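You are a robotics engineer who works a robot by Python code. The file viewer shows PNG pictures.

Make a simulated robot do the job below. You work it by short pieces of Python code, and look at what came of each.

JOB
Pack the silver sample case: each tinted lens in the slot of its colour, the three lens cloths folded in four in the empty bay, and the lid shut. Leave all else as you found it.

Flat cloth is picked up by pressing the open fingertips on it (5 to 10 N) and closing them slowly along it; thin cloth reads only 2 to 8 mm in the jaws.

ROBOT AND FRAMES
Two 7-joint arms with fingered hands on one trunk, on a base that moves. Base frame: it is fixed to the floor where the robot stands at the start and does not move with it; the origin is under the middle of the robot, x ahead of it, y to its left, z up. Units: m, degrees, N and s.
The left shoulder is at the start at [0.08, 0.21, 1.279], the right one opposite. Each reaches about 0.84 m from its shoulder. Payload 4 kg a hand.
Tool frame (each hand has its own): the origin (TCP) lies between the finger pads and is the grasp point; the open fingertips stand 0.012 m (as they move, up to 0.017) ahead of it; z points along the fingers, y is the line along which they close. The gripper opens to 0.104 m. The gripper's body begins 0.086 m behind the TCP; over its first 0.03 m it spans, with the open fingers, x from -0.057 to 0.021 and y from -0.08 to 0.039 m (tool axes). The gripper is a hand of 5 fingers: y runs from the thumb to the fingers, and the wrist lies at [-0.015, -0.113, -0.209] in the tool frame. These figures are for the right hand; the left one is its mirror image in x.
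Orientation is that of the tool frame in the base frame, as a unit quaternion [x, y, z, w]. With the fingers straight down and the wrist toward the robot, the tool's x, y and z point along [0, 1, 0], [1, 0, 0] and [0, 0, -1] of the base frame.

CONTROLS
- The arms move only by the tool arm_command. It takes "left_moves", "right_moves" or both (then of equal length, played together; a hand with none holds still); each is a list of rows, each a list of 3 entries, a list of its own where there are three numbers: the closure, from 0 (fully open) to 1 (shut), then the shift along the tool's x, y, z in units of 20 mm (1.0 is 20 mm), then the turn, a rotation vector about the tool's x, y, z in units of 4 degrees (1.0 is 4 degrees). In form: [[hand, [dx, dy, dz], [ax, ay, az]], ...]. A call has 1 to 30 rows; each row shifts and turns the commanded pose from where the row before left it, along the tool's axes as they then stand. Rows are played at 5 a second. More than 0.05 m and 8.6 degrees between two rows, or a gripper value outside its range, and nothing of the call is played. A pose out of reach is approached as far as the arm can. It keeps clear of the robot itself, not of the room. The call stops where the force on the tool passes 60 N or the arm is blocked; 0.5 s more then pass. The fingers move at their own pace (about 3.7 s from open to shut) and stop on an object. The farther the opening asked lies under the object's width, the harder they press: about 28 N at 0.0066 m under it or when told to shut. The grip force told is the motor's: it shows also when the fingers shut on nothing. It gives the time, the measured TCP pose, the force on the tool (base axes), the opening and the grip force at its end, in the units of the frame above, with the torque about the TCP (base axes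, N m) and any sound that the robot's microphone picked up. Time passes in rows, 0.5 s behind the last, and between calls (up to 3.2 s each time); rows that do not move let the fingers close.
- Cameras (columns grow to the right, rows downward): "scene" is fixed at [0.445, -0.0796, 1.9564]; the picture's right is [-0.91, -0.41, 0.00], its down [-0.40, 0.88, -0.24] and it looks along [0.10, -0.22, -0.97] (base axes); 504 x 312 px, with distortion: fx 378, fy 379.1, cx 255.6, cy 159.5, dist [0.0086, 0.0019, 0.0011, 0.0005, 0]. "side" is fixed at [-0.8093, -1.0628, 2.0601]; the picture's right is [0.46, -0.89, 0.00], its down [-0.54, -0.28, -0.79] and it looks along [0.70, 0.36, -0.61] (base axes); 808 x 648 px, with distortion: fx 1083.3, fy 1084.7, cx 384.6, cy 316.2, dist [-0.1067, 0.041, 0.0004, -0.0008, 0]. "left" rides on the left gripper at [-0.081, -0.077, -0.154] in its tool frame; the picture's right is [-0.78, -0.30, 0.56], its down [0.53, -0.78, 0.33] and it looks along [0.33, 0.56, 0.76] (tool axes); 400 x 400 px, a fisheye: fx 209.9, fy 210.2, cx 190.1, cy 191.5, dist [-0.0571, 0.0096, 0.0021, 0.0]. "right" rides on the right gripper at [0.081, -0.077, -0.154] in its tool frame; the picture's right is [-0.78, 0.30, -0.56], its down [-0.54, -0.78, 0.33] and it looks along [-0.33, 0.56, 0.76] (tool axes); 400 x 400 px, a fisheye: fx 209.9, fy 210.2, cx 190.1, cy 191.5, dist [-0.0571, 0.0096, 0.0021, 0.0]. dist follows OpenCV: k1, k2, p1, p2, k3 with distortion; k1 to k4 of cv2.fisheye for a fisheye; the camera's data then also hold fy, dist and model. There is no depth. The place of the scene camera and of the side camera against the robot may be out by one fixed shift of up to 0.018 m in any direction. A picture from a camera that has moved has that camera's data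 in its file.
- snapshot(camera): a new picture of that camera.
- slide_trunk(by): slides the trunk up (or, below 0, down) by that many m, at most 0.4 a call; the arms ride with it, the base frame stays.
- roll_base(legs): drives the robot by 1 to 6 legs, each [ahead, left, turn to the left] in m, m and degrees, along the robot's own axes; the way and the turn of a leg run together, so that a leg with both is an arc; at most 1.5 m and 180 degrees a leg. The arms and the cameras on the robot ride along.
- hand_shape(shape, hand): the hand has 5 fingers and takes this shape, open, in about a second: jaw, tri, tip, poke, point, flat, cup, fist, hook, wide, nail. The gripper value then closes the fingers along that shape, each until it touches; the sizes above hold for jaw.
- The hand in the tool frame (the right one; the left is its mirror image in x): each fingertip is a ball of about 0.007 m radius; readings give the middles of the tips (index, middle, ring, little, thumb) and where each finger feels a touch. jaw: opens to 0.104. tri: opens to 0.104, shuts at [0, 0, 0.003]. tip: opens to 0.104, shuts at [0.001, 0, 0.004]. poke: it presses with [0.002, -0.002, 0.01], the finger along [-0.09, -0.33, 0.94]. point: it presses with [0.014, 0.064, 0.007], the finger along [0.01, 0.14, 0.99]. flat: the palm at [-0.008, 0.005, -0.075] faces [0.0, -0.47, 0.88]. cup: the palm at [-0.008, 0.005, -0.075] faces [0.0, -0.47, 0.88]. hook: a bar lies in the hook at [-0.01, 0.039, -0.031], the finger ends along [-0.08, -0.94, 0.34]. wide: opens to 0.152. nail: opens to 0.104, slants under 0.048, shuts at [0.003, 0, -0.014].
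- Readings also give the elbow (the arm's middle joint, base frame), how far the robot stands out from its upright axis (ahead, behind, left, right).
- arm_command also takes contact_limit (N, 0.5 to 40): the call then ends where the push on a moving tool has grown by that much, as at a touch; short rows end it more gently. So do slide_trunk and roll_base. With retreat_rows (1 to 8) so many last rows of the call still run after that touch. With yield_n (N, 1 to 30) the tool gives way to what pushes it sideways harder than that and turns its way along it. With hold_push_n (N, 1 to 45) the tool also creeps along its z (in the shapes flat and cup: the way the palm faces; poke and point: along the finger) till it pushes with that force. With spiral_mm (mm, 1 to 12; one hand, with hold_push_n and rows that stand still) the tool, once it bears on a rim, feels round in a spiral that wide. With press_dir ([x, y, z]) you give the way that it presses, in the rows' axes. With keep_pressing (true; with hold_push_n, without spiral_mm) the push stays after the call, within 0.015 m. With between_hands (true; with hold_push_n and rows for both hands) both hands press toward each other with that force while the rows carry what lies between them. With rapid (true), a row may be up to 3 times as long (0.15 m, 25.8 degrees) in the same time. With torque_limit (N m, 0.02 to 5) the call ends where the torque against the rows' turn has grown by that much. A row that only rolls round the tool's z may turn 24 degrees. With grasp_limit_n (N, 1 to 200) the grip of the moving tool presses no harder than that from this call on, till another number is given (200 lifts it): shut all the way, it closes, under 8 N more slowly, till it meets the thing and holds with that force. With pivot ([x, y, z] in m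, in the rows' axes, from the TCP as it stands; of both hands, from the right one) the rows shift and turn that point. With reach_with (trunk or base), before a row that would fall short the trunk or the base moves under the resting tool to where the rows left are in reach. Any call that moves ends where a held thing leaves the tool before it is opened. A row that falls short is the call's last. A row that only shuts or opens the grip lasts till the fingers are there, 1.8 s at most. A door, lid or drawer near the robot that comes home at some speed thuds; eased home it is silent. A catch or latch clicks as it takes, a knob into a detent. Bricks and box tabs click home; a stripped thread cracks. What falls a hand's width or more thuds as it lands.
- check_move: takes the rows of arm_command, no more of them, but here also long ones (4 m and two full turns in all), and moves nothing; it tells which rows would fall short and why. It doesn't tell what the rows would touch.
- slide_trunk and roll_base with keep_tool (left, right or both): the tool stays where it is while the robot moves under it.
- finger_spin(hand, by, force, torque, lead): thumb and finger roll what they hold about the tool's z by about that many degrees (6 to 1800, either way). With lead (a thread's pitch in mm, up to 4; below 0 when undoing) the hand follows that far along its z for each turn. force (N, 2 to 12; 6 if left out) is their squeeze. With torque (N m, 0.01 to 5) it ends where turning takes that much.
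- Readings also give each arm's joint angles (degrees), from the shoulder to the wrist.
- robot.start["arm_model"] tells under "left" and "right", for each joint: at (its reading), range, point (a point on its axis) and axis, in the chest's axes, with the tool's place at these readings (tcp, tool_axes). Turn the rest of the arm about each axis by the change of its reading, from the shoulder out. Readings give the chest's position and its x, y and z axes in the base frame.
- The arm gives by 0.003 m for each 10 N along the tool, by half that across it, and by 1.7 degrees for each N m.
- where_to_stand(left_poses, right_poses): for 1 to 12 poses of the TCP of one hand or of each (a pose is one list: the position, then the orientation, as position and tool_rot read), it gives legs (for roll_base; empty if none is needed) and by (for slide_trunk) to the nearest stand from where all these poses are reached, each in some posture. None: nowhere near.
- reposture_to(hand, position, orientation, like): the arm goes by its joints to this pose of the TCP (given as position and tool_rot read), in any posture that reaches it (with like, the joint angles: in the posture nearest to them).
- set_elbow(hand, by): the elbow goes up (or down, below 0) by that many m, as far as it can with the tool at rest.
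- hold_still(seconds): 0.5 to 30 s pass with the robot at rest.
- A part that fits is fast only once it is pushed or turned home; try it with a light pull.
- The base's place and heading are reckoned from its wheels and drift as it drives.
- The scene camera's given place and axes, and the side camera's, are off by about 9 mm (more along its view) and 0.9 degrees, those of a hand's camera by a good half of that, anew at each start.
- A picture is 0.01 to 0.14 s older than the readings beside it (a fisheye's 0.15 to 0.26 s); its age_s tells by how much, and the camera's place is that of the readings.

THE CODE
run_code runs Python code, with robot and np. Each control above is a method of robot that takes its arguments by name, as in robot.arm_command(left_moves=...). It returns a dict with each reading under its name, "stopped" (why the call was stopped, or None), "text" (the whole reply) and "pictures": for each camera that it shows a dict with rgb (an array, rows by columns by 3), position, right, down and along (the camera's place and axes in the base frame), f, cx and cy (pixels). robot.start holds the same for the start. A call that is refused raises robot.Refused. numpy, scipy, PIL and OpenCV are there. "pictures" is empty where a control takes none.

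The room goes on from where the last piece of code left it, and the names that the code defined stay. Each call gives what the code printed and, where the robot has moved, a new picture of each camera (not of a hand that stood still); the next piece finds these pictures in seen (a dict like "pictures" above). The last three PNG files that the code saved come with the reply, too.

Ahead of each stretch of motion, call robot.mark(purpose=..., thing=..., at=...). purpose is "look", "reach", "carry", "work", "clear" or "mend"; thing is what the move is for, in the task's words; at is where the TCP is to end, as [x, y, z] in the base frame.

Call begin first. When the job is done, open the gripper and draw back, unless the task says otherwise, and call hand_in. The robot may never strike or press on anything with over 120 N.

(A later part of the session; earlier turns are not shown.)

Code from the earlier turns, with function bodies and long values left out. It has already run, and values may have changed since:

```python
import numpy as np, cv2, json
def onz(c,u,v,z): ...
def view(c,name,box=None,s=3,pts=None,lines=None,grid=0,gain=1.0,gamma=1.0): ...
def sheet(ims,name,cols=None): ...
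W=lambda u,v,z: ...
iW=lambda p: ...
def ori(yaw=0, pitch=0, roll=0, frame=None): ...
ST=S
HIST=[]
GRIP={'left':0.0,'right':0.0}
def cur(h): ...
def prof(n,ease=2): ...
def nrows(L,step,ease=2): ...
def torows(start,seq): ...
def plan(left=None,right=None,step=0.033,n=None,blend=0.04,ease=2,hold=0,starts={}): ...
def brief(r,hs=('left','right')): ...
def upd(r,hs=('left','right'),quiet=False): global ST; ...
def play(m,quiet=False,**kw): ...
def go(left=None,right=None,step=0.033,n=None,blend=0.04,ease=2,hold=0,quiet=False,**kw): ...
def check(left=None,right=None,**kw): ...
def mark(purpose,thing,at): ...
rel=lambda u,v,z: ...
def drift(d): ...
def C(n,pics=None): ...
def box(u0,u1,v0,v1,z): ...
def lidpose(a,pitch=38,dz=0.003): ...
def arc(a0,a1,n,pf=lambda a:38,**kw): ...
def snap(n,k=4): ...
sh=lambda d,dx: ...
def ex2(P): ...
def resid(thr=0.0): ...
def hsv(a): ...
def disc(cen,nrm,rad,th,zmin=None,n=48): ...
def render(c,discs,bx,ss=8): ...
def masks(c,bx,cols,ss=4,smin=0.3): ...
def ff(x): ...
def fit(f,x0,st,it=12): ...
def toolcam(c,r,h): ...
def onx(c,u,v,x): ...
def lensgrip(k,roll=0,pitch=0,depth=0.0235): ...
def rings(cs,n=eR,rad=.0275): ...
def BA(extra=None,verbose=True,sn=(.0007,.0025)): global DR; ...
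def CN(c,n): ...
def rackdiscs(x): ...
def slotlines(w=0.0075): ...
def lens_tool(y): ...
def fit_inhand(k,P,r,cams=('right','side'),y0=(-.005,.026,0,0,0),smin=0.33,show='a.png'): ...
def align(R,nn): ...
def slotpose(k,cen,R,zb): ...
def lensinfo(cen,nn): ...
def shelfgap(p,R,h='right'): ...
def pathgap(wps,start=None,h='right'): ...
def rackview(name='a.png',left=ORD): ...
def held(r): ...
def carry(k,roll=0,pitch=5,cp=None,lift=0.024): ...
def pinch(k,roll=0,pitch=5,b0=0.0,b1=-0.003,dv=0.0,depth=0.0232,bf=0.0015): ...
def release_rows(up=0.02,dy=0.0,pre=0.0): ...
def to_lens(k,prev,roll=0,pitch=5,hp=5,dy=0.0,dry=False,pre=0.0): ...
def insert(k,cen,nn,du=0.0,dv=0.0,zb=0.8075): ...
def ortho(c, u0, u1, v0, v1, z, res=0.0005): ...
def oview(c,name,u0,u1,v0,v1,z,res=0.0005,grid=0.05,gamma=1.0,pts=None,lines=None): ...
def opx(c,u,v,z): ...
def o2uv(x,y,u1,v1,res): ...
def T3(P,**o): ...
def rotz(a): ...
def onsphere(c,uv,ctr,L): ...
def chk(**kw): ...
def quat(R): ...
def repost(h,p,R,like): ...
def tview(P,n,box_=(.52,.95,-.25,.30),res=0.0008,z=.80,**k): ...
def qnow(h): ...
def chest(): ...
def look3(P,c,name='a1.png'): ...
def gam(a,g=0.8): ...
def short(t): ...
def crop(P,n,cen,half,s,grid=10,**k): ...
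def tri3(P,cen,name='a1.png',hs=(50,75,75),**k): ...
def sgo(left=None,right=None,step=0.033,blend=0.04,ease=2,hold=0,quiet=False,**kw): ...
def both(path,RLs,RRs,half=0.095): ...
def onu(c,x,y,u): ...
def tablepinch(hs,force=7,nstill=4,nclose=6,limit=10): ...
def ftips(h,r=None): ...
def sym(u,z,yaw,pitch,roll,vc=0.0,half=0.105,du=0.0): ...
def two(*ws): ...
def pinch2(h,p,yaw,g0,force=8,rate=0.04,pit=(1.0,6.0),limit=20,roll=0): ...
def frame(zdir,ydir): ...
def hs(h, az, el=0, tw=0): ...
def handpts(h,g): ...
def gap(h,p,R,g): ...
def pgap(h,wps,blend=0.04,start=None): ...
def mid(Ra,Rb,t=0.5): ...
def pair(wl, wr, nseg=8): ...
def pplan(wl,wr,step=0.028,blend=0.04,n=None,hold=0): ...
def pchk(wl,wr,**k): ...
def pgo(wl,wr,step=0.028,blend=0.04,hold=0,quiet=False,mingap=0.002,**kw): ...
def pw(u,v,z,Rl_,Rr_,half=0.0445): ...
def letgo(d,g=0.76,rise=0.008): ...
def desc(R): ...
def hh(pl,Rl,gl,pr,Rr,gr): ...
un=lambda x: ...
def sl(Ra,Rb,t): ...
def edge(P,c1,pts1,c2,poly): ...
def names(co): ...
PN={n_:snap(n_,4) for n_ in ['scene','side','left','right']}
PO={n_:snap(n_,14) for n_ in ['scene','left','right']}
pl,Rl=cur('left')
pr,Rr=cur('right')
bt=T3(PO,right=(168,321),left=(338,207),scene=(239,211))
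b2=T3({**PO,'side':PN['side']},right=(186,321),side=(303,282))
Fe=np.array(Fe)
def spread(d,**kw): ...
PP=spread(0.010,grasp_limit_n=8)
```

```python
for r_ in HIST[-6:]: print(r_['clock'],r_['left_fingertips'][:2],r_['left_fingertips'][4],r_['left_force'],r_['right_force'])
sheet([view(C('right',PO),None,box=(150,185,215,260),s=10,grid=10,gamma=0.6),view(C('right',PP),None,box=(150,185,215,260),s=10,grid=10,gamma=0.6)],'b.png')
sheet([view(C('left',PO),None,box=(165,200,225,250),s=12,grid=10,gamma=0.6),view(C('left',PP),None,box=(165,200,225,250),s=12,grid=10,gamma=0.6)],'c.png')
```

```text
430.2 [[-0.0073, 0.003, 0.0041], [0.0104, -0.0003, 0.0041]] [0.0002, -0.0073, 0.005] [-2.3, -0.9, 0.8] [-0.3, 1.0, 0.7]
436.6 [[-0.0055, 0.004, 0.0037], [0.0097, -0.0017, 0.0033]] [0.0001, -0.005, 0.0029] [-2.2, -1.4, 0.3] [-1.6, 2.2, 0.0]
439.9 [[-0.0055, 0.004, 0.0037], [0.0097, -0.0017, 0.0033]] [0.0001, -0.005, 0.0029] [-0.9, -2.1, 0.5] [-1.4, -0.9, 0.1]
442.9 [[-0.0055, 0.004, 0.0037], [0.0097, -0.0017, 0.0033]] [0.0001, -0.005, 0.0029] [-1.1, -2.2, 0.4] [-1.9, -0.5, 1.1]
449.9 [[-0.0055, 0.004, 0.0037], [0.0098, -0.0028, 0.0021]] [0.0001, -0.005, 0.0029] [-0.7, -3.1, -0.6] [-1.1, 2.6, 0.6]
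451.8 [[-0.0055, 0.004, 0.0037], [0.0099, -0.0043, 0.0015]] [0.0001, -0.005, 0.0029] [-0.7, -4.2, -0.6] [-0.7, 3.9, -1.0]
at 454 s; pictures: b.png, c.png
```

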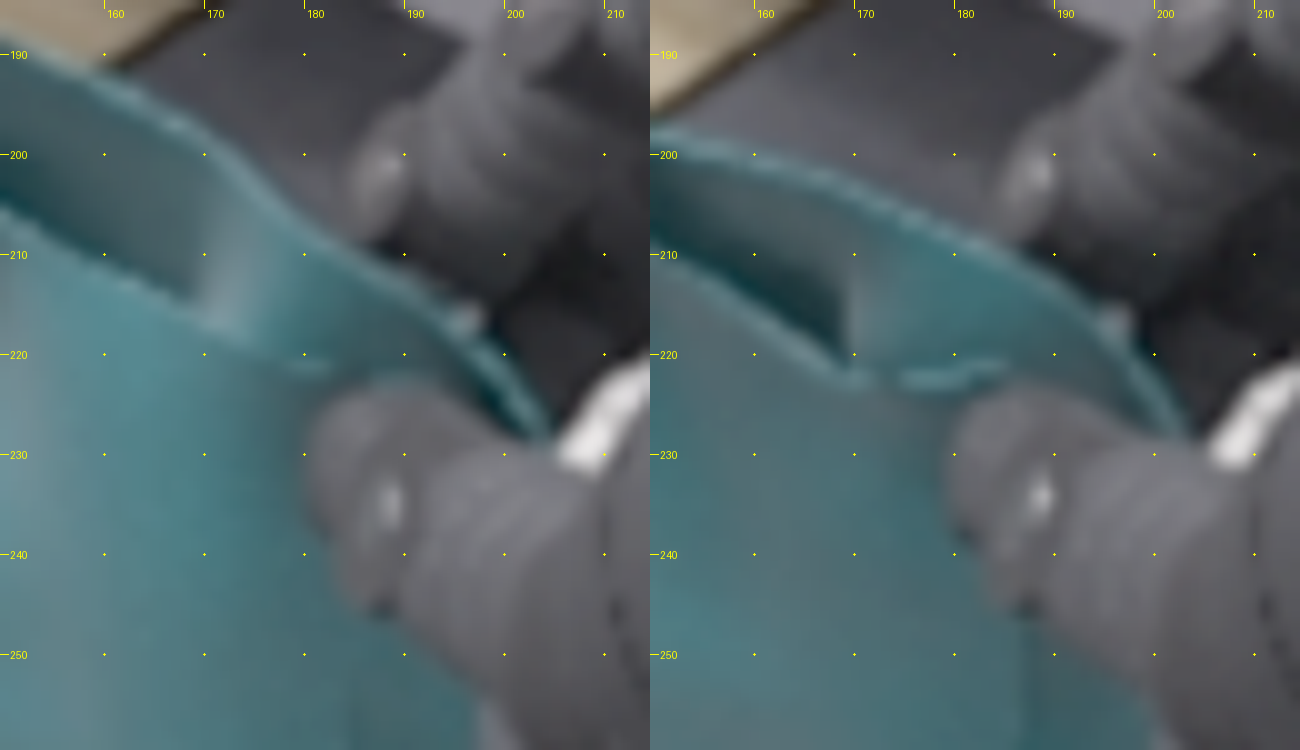

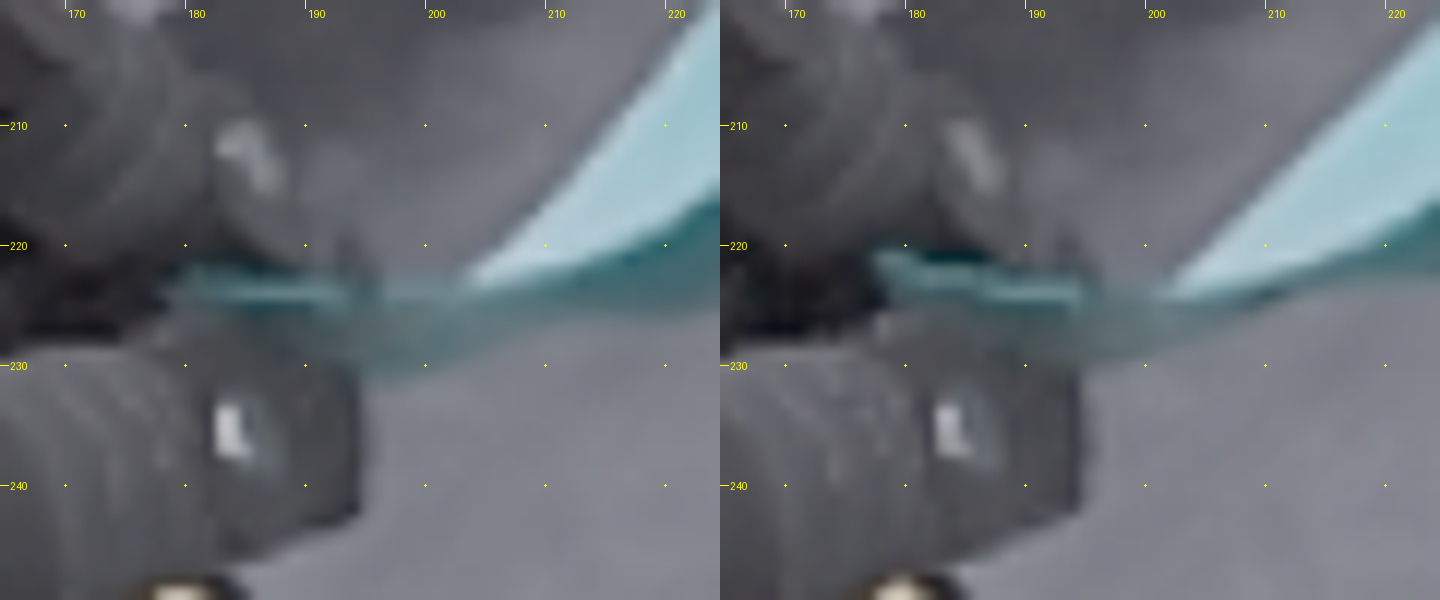

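```python
wl=[(W(0.64,0.10,1.07),ori(-24,26,-12)),(W(0.745,0.10,1.02),ori(-28,38,-10)),(W(0.715,0.10,0.93),ori(-33,52,-6)),(W(0.66,0.098,0.865),ori(-38,62,-2)),(W(0.61,0.095,0.838),ori(-40,66,0))]
wr=[(W(0.64,-0.104,1.07),ori(22,26,25)),(W(0.745,-0.104,1.02),ori(28,40,17)),(W(0.712,-0.104,0.93),ori(33,54,9)),(W(0.65,-0.103,0.858),ori(38,66,3)),(W(0.592,-0.10,0.822),ori(40,72,0))]
print(pchk(wl,wr,step=0.026))
```

```text
('every row is in reach', (20, np.float64(0.1965), np.float64(0.215), (0.0198, 'table', 17), (0.0103, 'table', 16)))
at 454 s; pictures: scene, side
```

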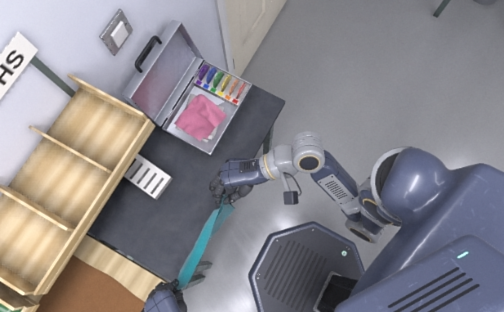

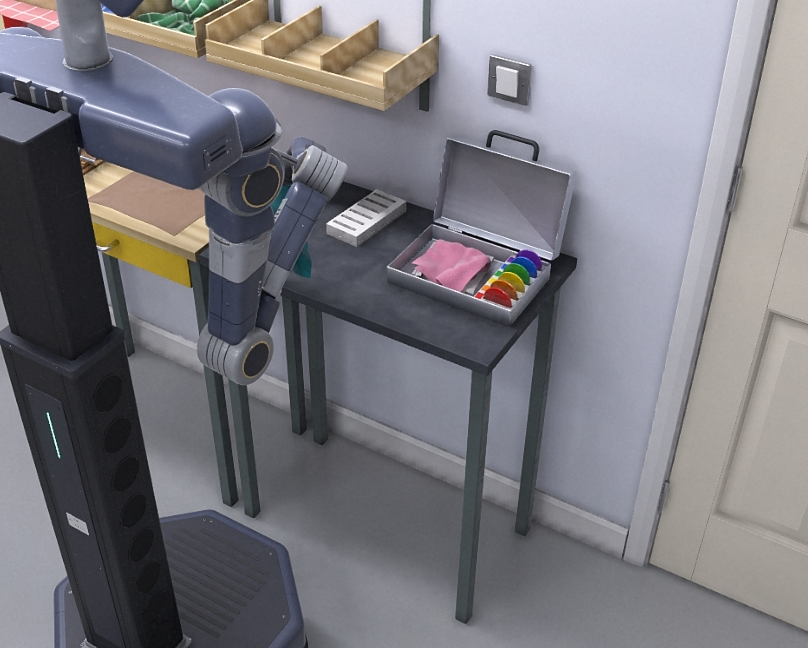

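```python
wl=[(W(0.65,0.10,1.068),ori(-24,26,-12)),(W(0.775,0.10,1.025),ori(-28,40,-10)),(W(0.735,0.10,0.94),ori(-33,53,-6)),(W(0.668,0.098,0.868),ori(-38,62,-2)),(W(0.61,0.095,0.836),ori(-40,66,0))]
wr=[(W(0.65,-0.104,1.068),ori(22,26,25)),(W(0.775,-0.104,1.025),ori(28,42,17)),(W(0.732,-0.104,0.938),ori(33,55,9)),(W(0.658,-0.103,0.862),ori(38,66,3)),(W(0.592,-0.10,0.822),ori(40,72,0))]
print(pchk(wl,wr,step=0.026))
mark('mend','stray corner of the teal lens cloth',W(0.592,-0.10,0.822))
r=pgo(wl,wr,step=0.026,grasp_limit_n=12)
def look2(k=6):
    P_={n_:snap(n_,k) for n_ in ['left','right','scene','side']}
    pr,_=cur('right')
    sheet([view(C('right',P_),None,box=(120,170,230,280),s=8,grid=10,gamma=0.6),crop(P_,'left',pr,32,13.5,gamma=0.7)],'a.png')
    sheet([tview(P_,'scene',box_=(.54,.86,-.2,.16),res=0.0005),crop(P_,'side',pr,45,7)],'b.png')
    return P_
PQ=look2()
```

```text
('every row is in reach', (21, np.float64(0.1963), np.float64(0.2152), (0.0179, 'table', 17), (0.0103, 'table', 16)))
L uvz [0.6105 0.0949 0.8367] F [ 0.4 -3.4  1.4] w 0.0 gf 11.8 q [  88  -12  -39   61   95  -93 -128] el [0.26 0.08 0.99] 
R uvz [ 0.5931 -0.1     0.8221] F [-3.6 -0.3  0.6] w 0.0 gf 11.9 q [  17  -10  -10   52  135  -78 -152] el [ 0.21 -0.24  0.99] 
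 t 458.4 stopped: None {"left joints allow a turn about the tool's z of": [70.0, -250.0], "right joints allow a turn about the tool's z of": [60.0, -50.0]}
at 458 s; pictures: scene, right, left, side, a.png, b.png
```

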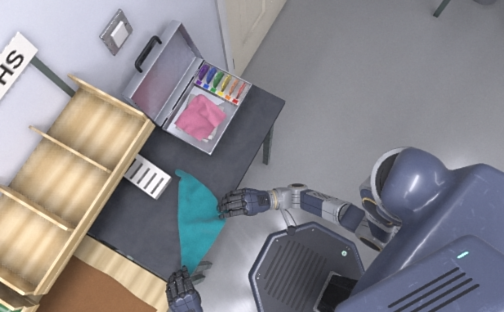

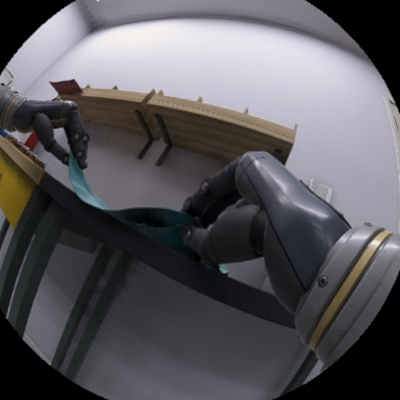

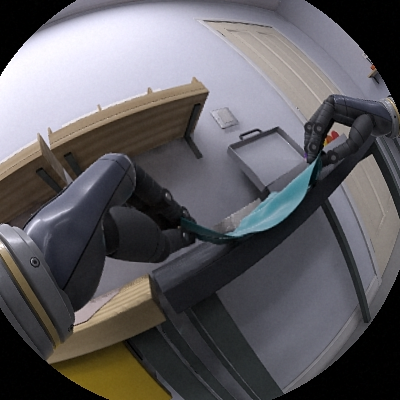

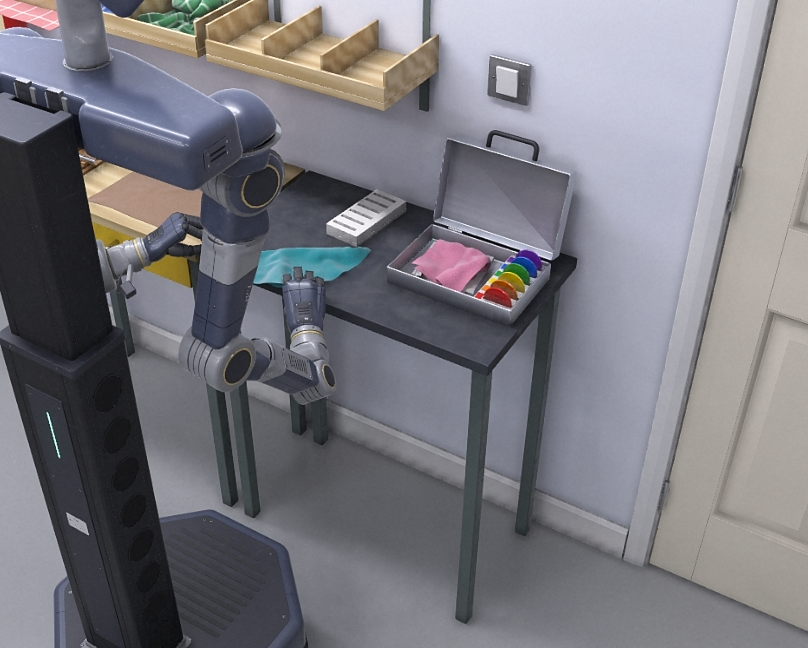

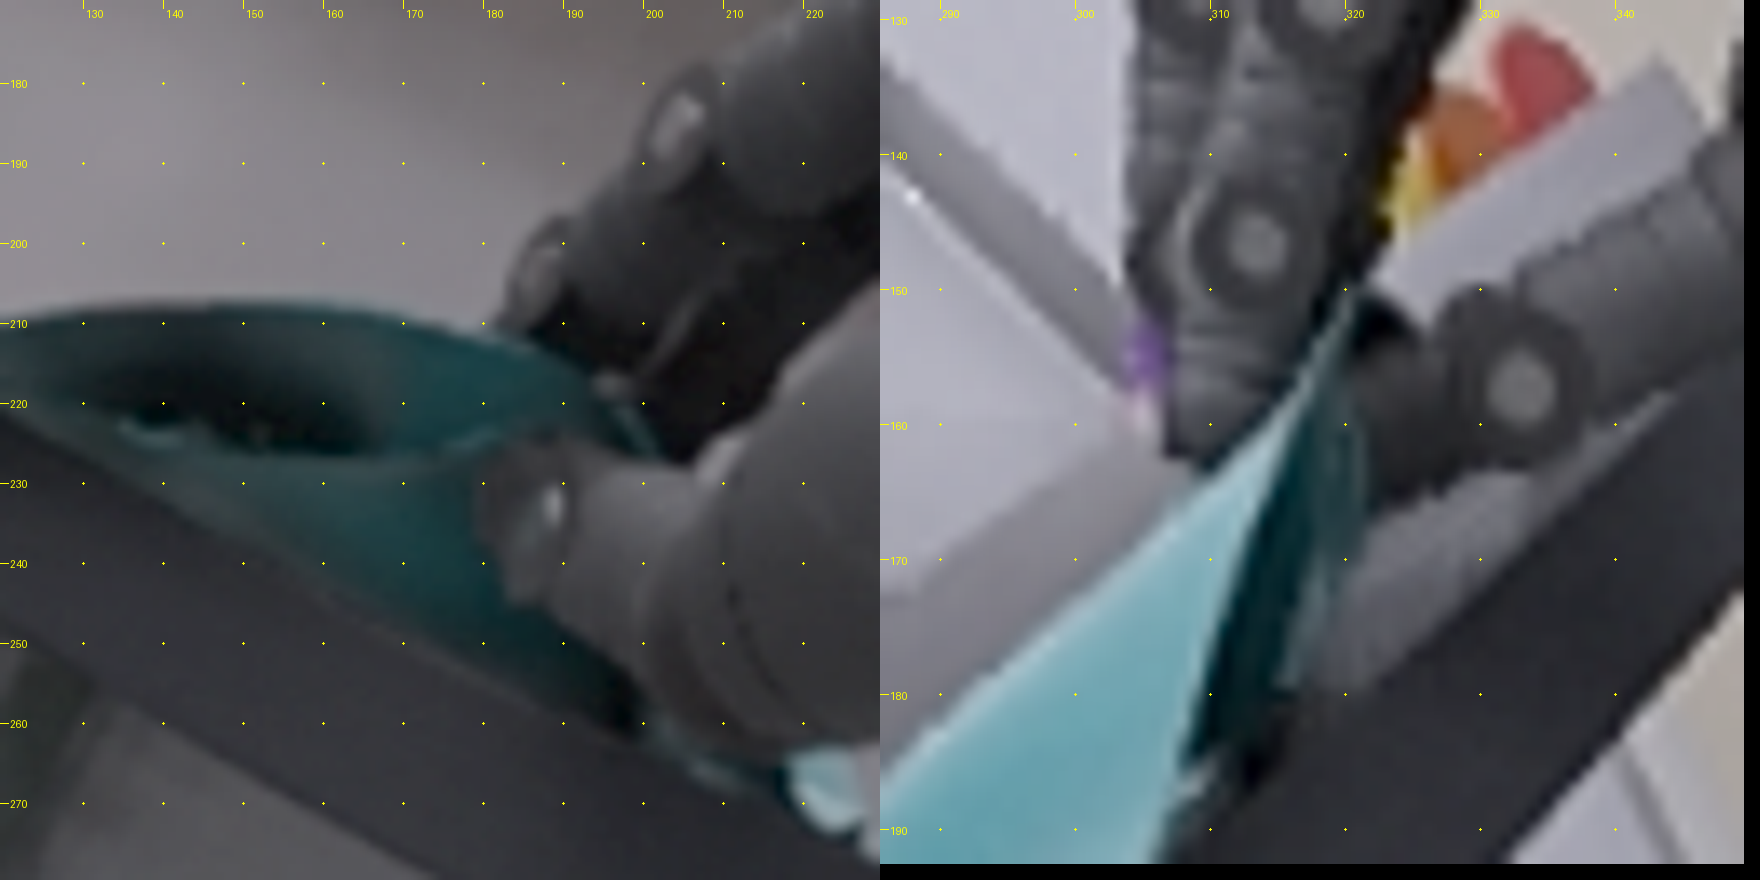

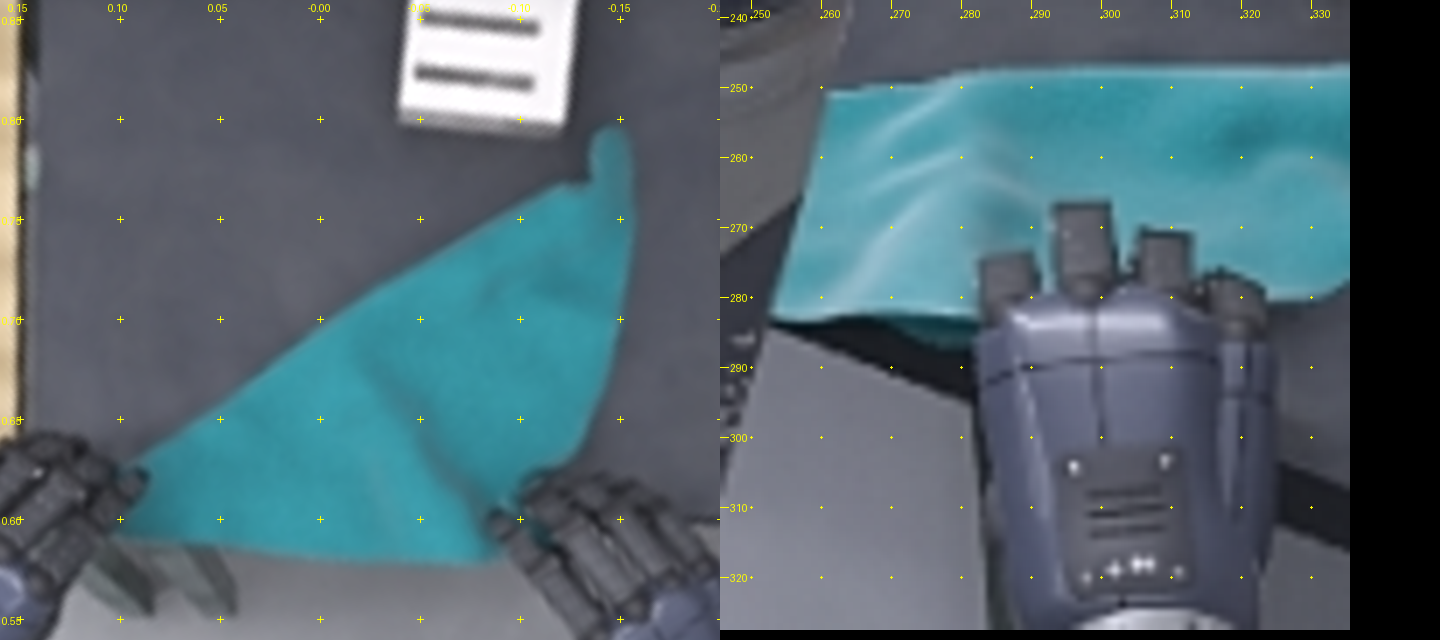

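```python
p0,R0=cur('right'); Rov=ori(40,72,0); print(ST['right_fingertips'],ST['left_fingertips'])
th0=p0+R0@np.array(ST['right_fingertips'][4]); print(iW(th0))
thT=th0+W(0,0,-0.002)
p1=thT-Rov@np.array([0,-0.0195,0.003])
seq=[(p0+(p1-p0)*t_,Rov,g_) for t_,g_ in zip((0.1,0.35,0.65,0.9,1,1),(0.92,0.86,0.81,0.78,0.78,0.78))]
r=play({'right_moves':torows((p0,R0),seq)})
print(r['right_fingertips'],iW(cur('right')[0]+cur('right')[1]@np.array(r['right_fingertips'][4])))
PR=look2()
```

```text
[[0.0066, 0.0088, 0.0055], [-0.0107, 0.007, 0.0026], [-0.0274, 0.0023, -0.0006], [-0.0418, 0.0041, -0.0123], [0.0, -0.0018, 0.0007]] [[-0.0055, 0.004, 0.0037], [0.0099, -0.0043, 0.0015], [0.028, 0.0004, 0.0004], [0.0423, 0.0012, -0.0122], [0.0001, -0.005, 0.0029]]
[ 0.5932 -0.0999  0.8202]
R uvz [ 0.5956 -0.0982  0.8374] F [-1.9  0.2  1.1] w 0.0221 gf 0.0 q [  17  -12  -10   58  134  -75 -149] el [ 0.2  -0.24  0.99] 
 t 460.0 stopped: None {"right joints allow a turn about the tool's z of": [60.0, -50.0]}
[[0.0065, 0.0188, 0.0038], [-0.012, 0.0191, 0.0043], [-0.0276, 0.0191, -0.0004], [-0.043, 0.0214, -0.0124], [-0.0004, -0.0194, 0.003]] [ 0.5934 -0.1005  0.818 ]
at 460 s; pictures: scene, right, side, a.png, b.png
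```

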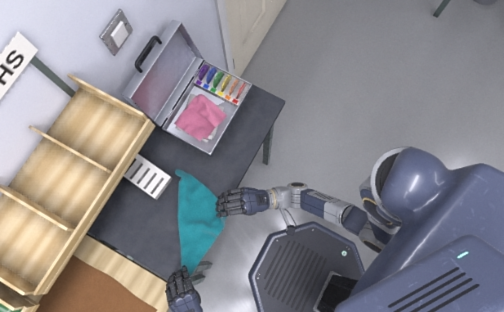

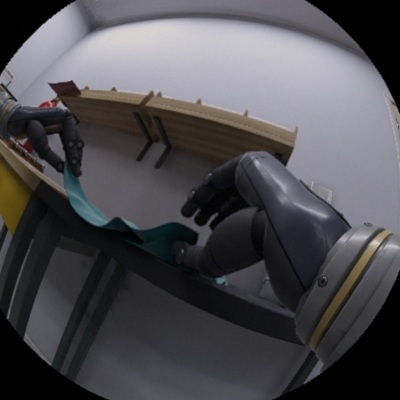

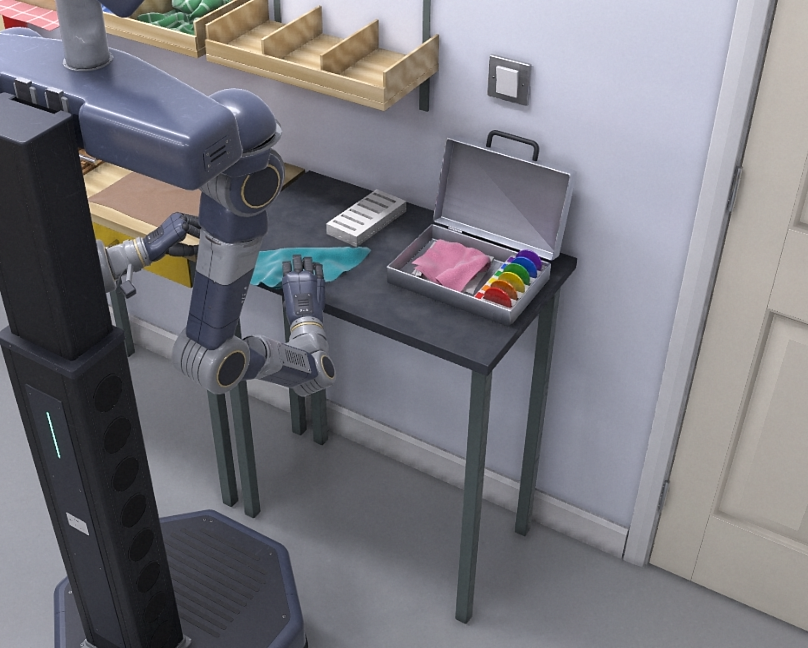

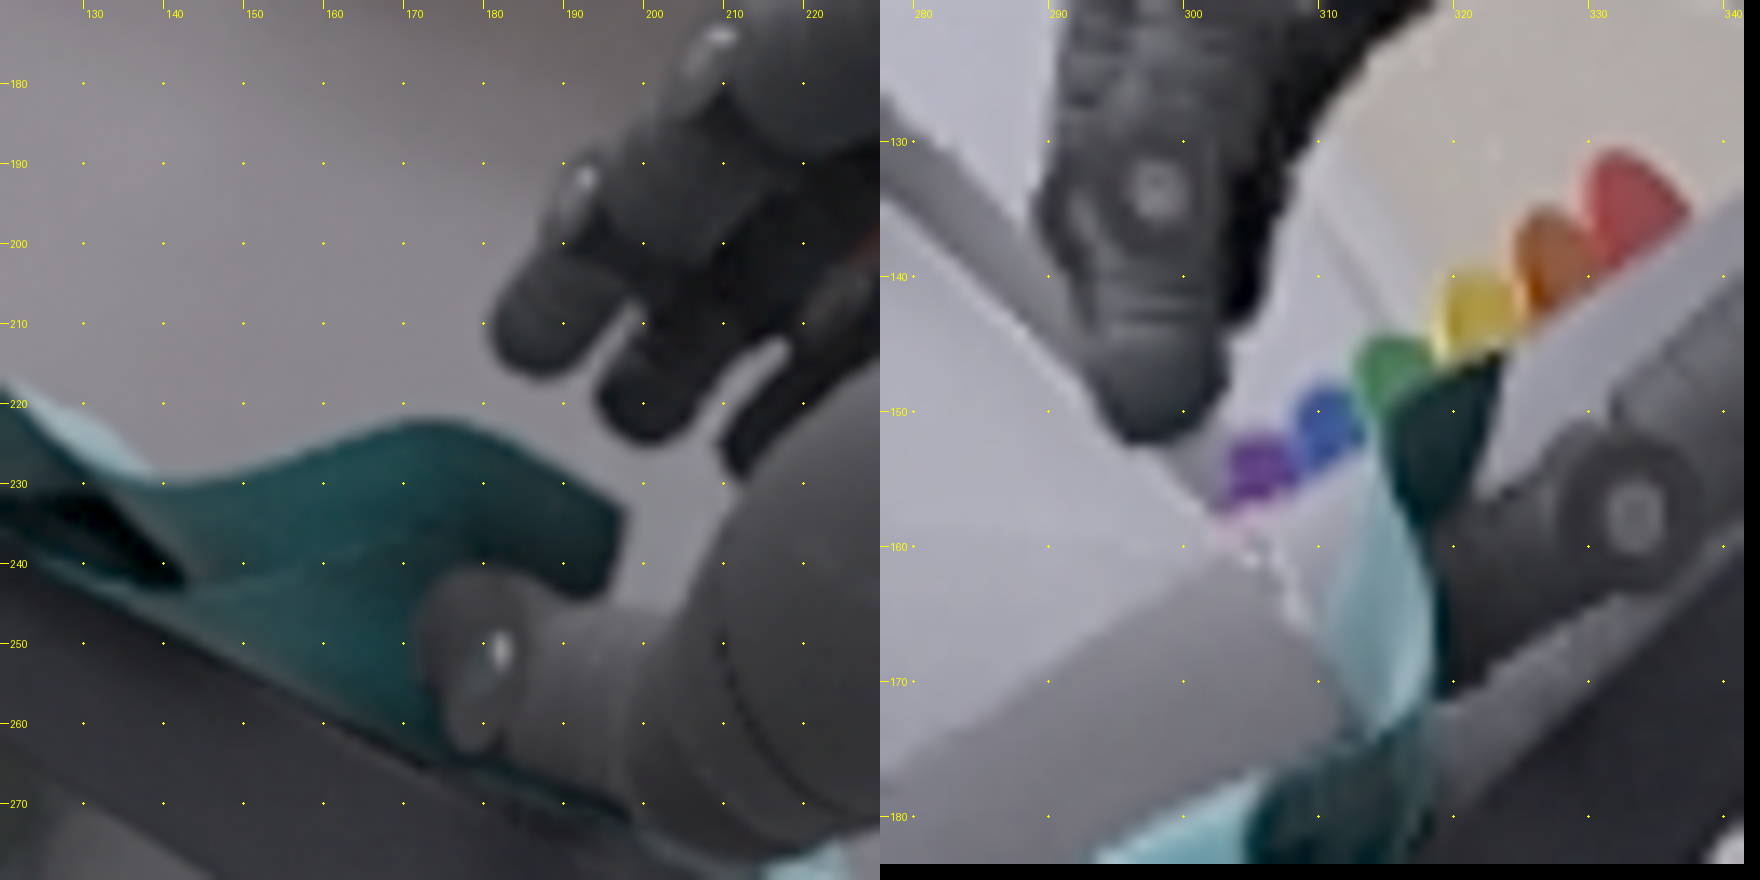

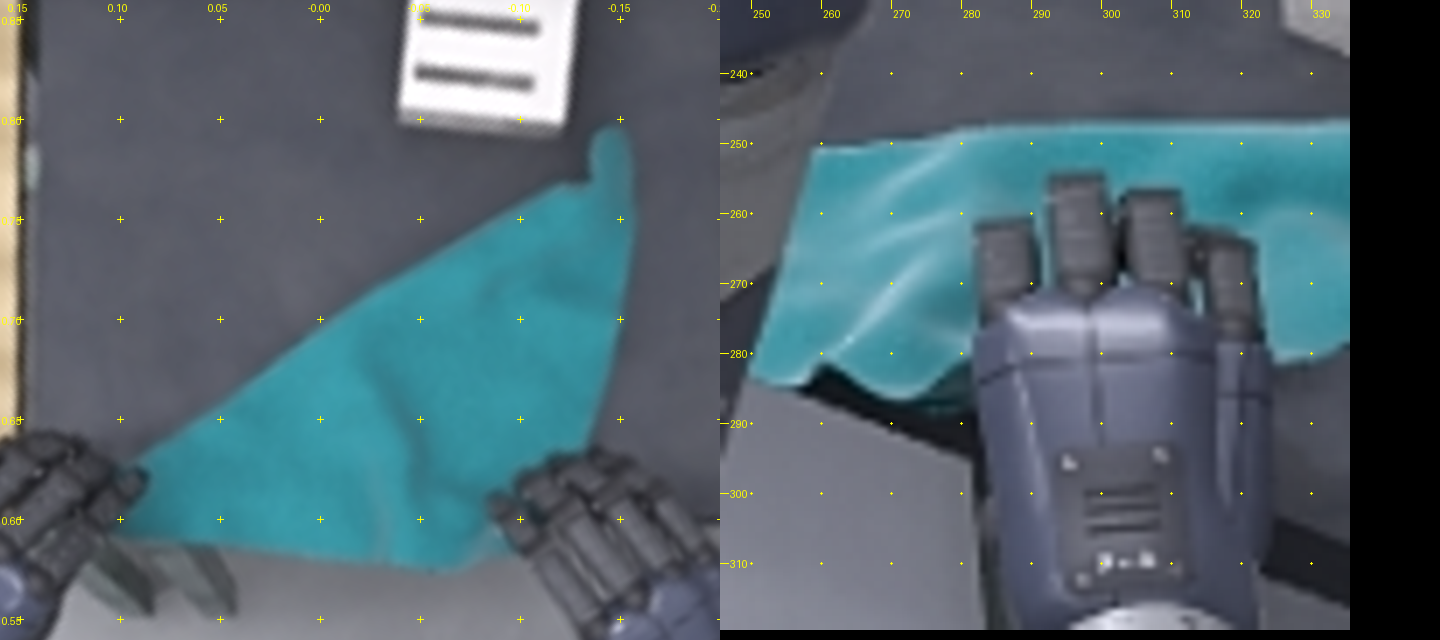

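```python
Rt=T3(PR,right=(197,233),left=(323.5,146)); print(Rt)
print(T3(PR,right=(174,222),left=(314,151)))
p0,R0=cur('right'); th=p0+R0@np.array(ST['right_fingertips'][4])
P_=snap('right',16); c_=C('right',{'right':P_})
view(c_,'a.png',box=(135,210,210,280),s=14,grid=10,gamma=0.45,pts=[th])
for z in (0.822,0.826,0.83): print(np.round(iW(onz(c_,178,237,z)),4))
print(iW(np.array(c_['position'])))
```

```text
(array([ 0.5797, -0.1121,  0.8345]), array([0.0002, 0.0002]))
(array([ 0.5832, -0.0889,  0.8357]), array([0.0003, 0.0003]))
[ 0.5409 -0.1106  0.822 ]
[ 0.5941 -0.0952  0.826 ]
[ 0.6473 -0.0797  0.83  ]
[ 0.4127 -0.1479  0.8124]
at 460 s; pictures: a.png
```

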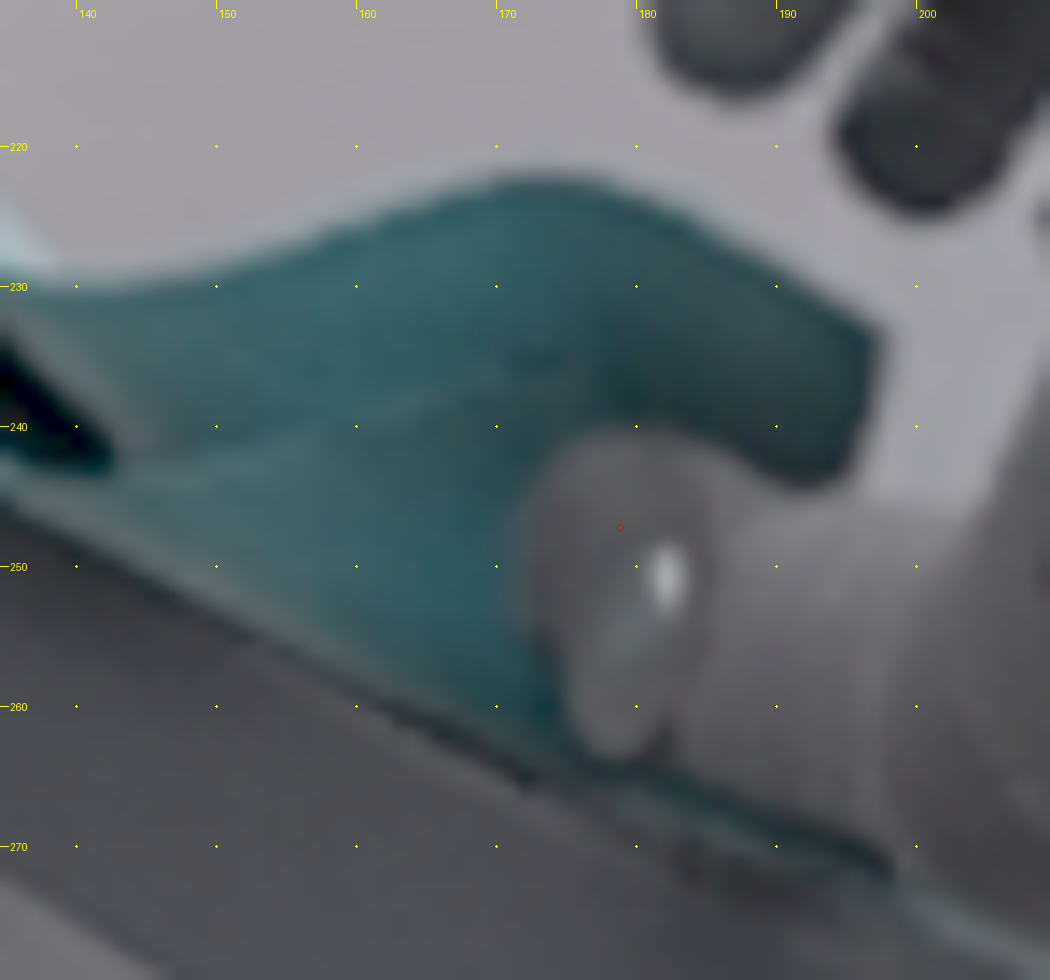

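```python
def nudge(d,g=None,n=4):
    p0,R0=cur('right'); g=GRIP['right'] if g is None else g
    seq=[(p0+W(*d)*t_,Rov,g) for t_ in list(np.linspace(0,1,n+1)[1:])+[1]]
    return play({'right_moves':torows((p0,R0),seq)})
def look3():
    P_={n_:snap(n_,10) for n_ in ['left','right']}; p0,R0=cur('right'); th=p0+R0@np.array(ST['right_fingertips'][4]); print('thumb',np.round(iW(th),4))
    sheet([view(C('right',P_),None,box=(125,205,215,290),s=10,grid=10,gamma=0.45,pts=[th]),crop(P_,'left',th,28,15,gamma=0.55,pts=[th])],'a.png'); return P_
r=nudge((-0.0085,-0.007,0.003))
PS=look3()
```

```text
R uvz [ 0.5871 -0.1047  0.8407] F [-2.6  0.1  0.8] w 0.0221 gf 0.0 q [  17  -14   -8   59  132  -77 -148] el [ 0.19 -0.24  0.99] 
 t 461.4 stopped: None {"right joints allow a turn about the tool's z of": [60.0, -60.0]}
thumb [ 0.585  -0.107   0.8213]
at 462 s; pictures: scene, right, side, a.png
```

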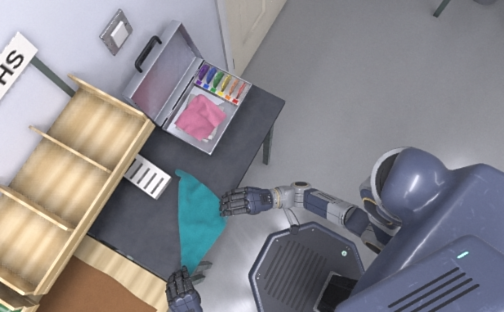

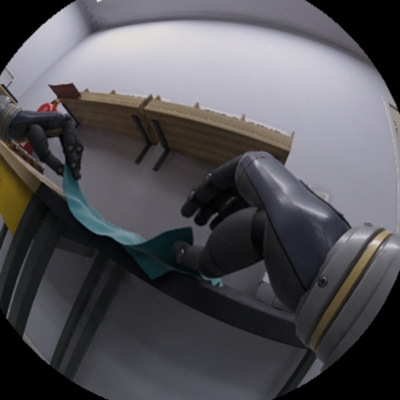

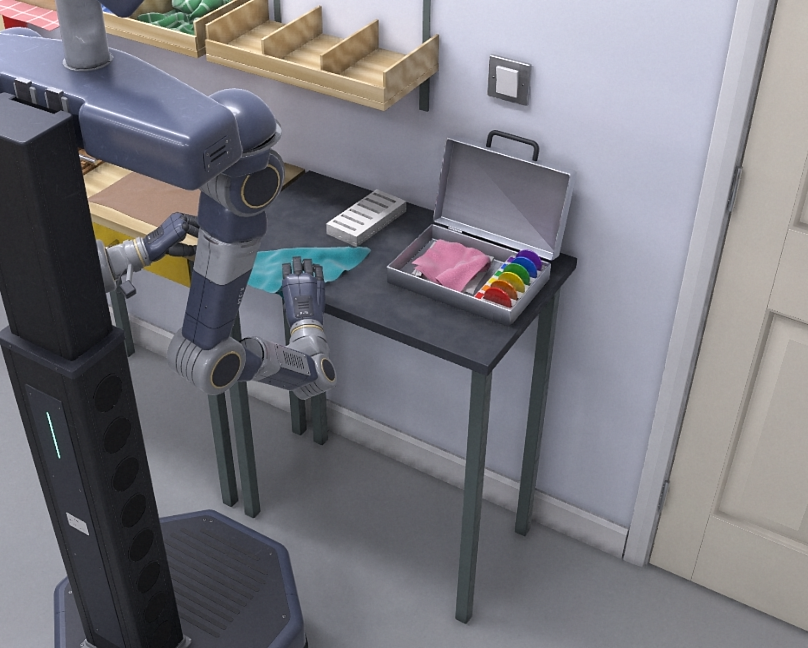

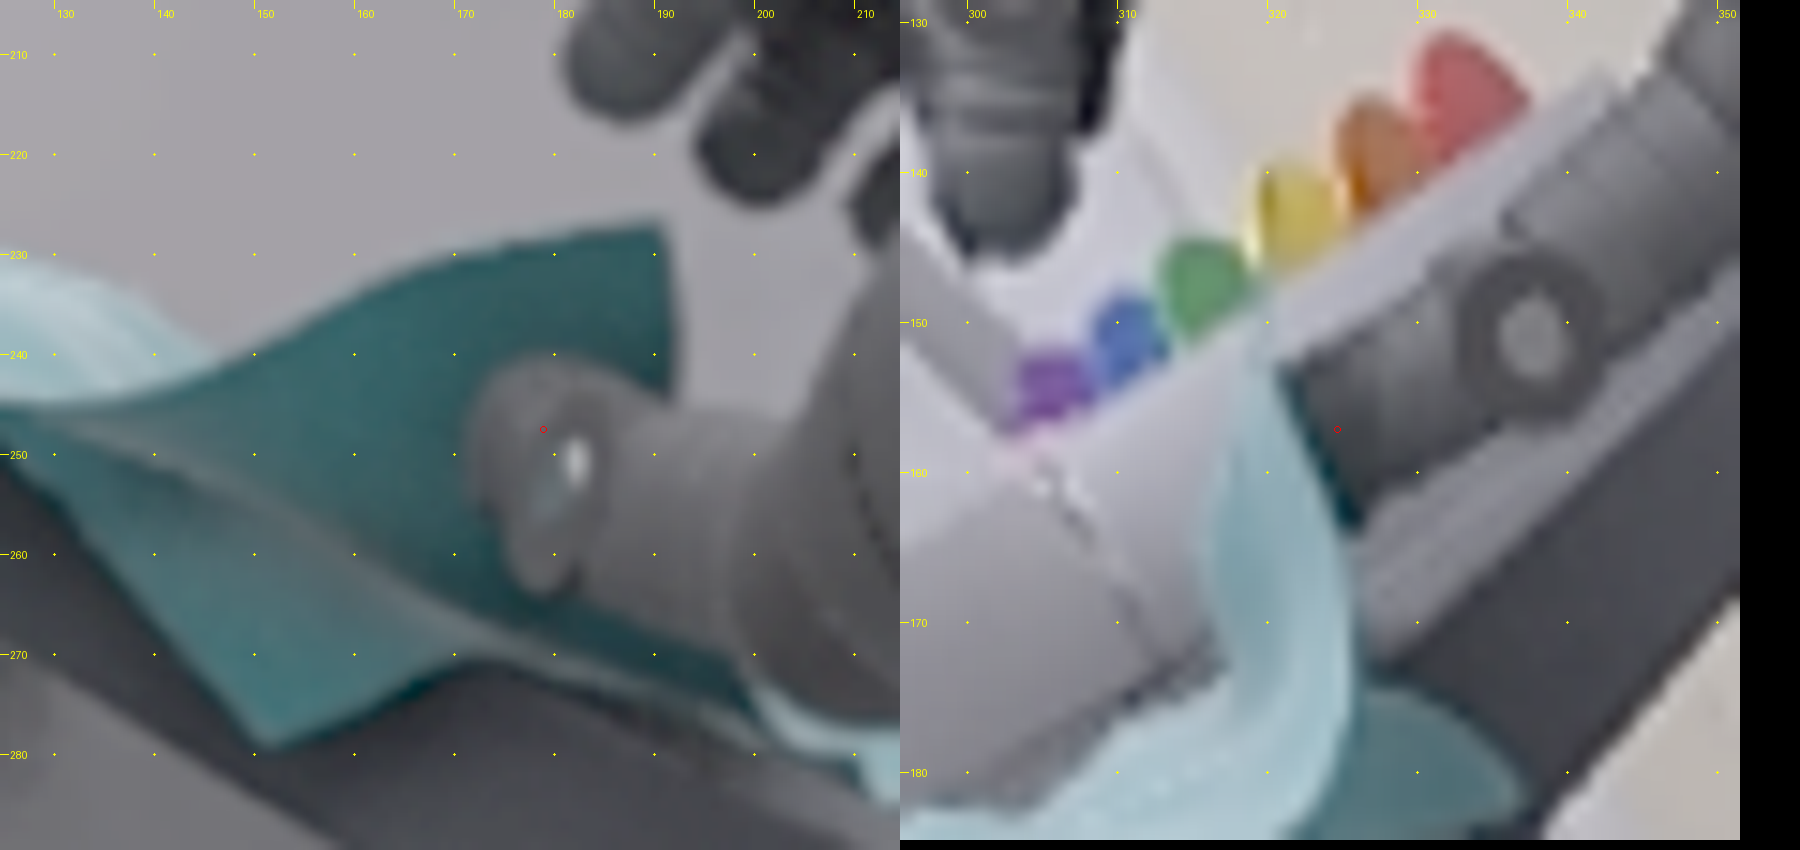

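```python
print(T3(PS,right=(190.5,226.5),left=(320,147.5)),T3(PS,right=(151,279),left=(337,182)))
r=nudge((0.003,0.003,-0.008))
PT=look3()
```

```text
(array([ 0.5829, -0.1079,  0.839 ]), array([0.0036, 0.0036])) (array([ 0.5826, -0.0989,  0.7846]), array([0.0006, 0.0006]))
R uvz [ 0.5901 -0.1017  0.8328] F [-1.7  1.   1.4] w 0.0221 gf 0.1 q [  17  -12   -9   57  133  -77 -149] el [ 0.2  -0.24  0.99] 
 t 463.1 stopped: None {"right joints allow a turn about the tool's z of": [60.0, -50.0]}
thumb [ 0.5879 -0.104   0.8134]
at 463 s; pictures: scene, right, side, a.png
```

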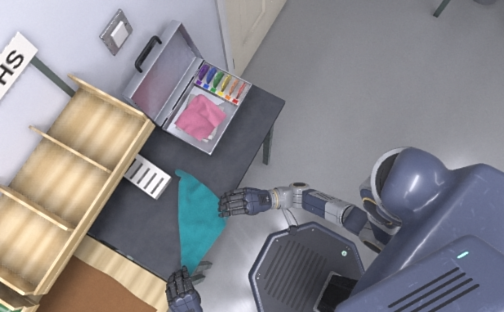

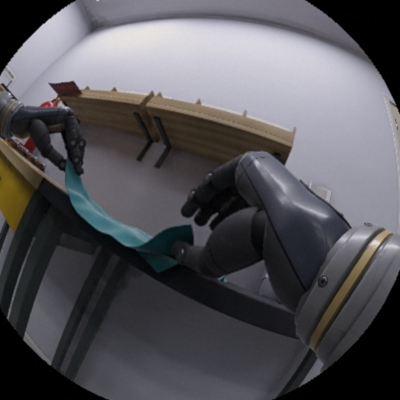

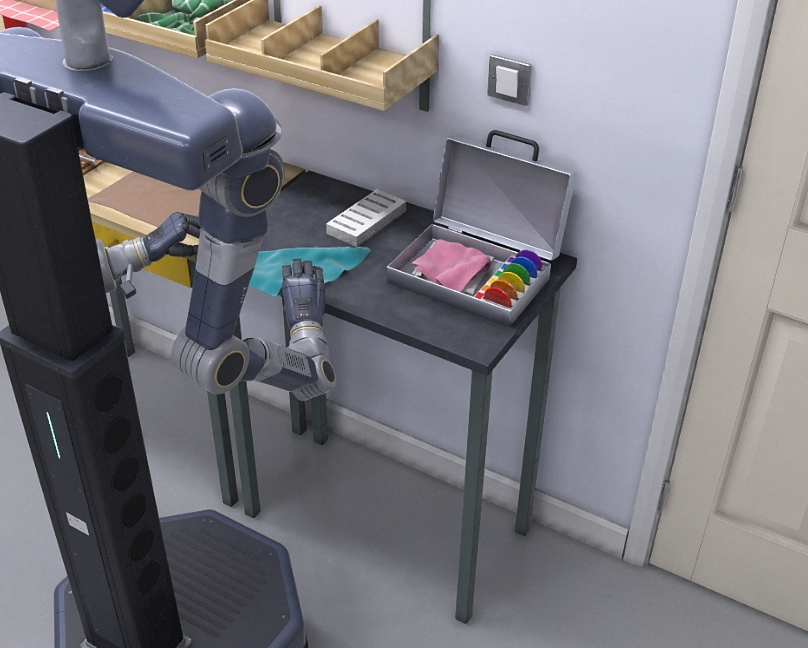

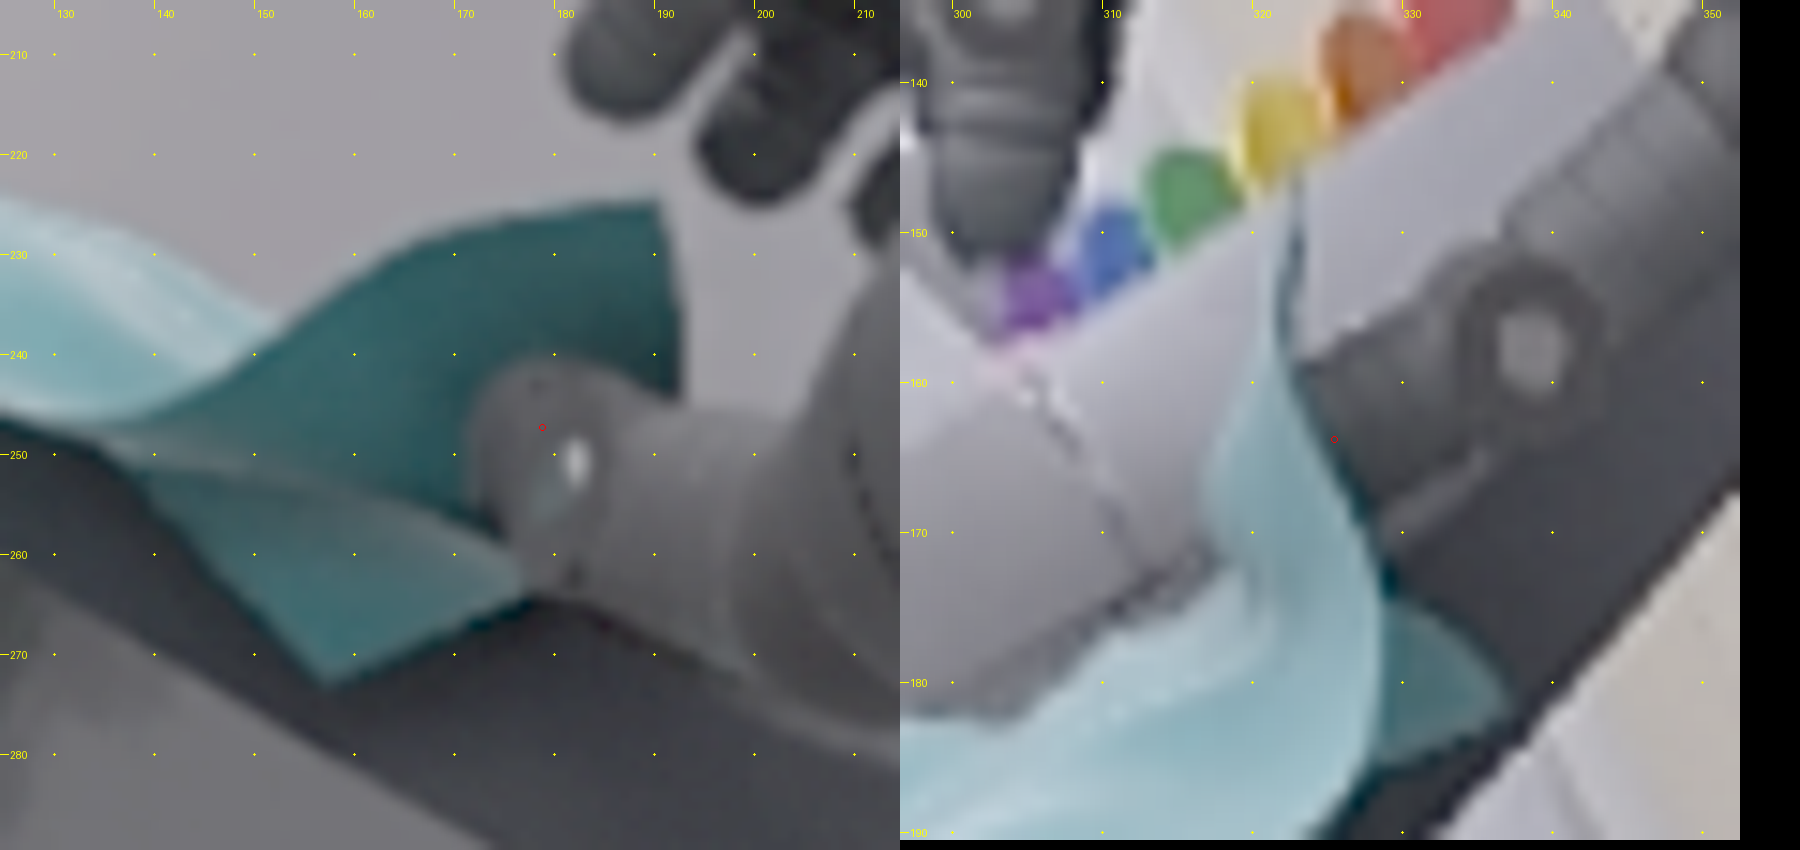

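```python
p0,R0=cur('right'); p1=p0-Rov[:,1]*0.011+Rov[:,2]*0.0005
seq=[(p0+(p1-p0)*t_,Rov,g_) for t_,g_ in zip((0.1,0.35,0.6,0.85,1,1,1,1),(0.83,0.88,0.93,1,1,1,1,1))]
r=play({'right_moves':torows((p0,R0),seq)},grasp_limit_n=12)
print(r['right_fingertips'])
PU=look3()
PU['scene']=snap('scene',6)
view(C('left',PU),'b.png',box=(160,195,250,255),s=14,grid=10,gamma=0.5)
```

```text
R uvz [ 0.5883 -0.1036  0.8221] F [-2.7  0.6  2.1] w 0.0 gf 11.8 q [  17  -11   -9   53  133  -78 -150] el [ 0.2  -0.24  0.99] 
 t 465.2 stopped: None {'left_mean force': [0.1, -3.42, 1.33], 'right_mean force': [-2.47, 0.84, 1.96], "right joints allow a turn about the tool's z of": [60.0, -50.0]}
[[0.0062, 0.0061, 0.005], [-0.0107, 0.0006, 0.0037], [-0.0287, -0.0006, -0.0006], [-0.0432, 0.0019, -0.0125], [0.0004, -0.0059, 0.0047]]
thumb [ 0.5901 -0.1016  0.815 ]
at 469 s; pictures: scene, right, side, a.png, b.png
```

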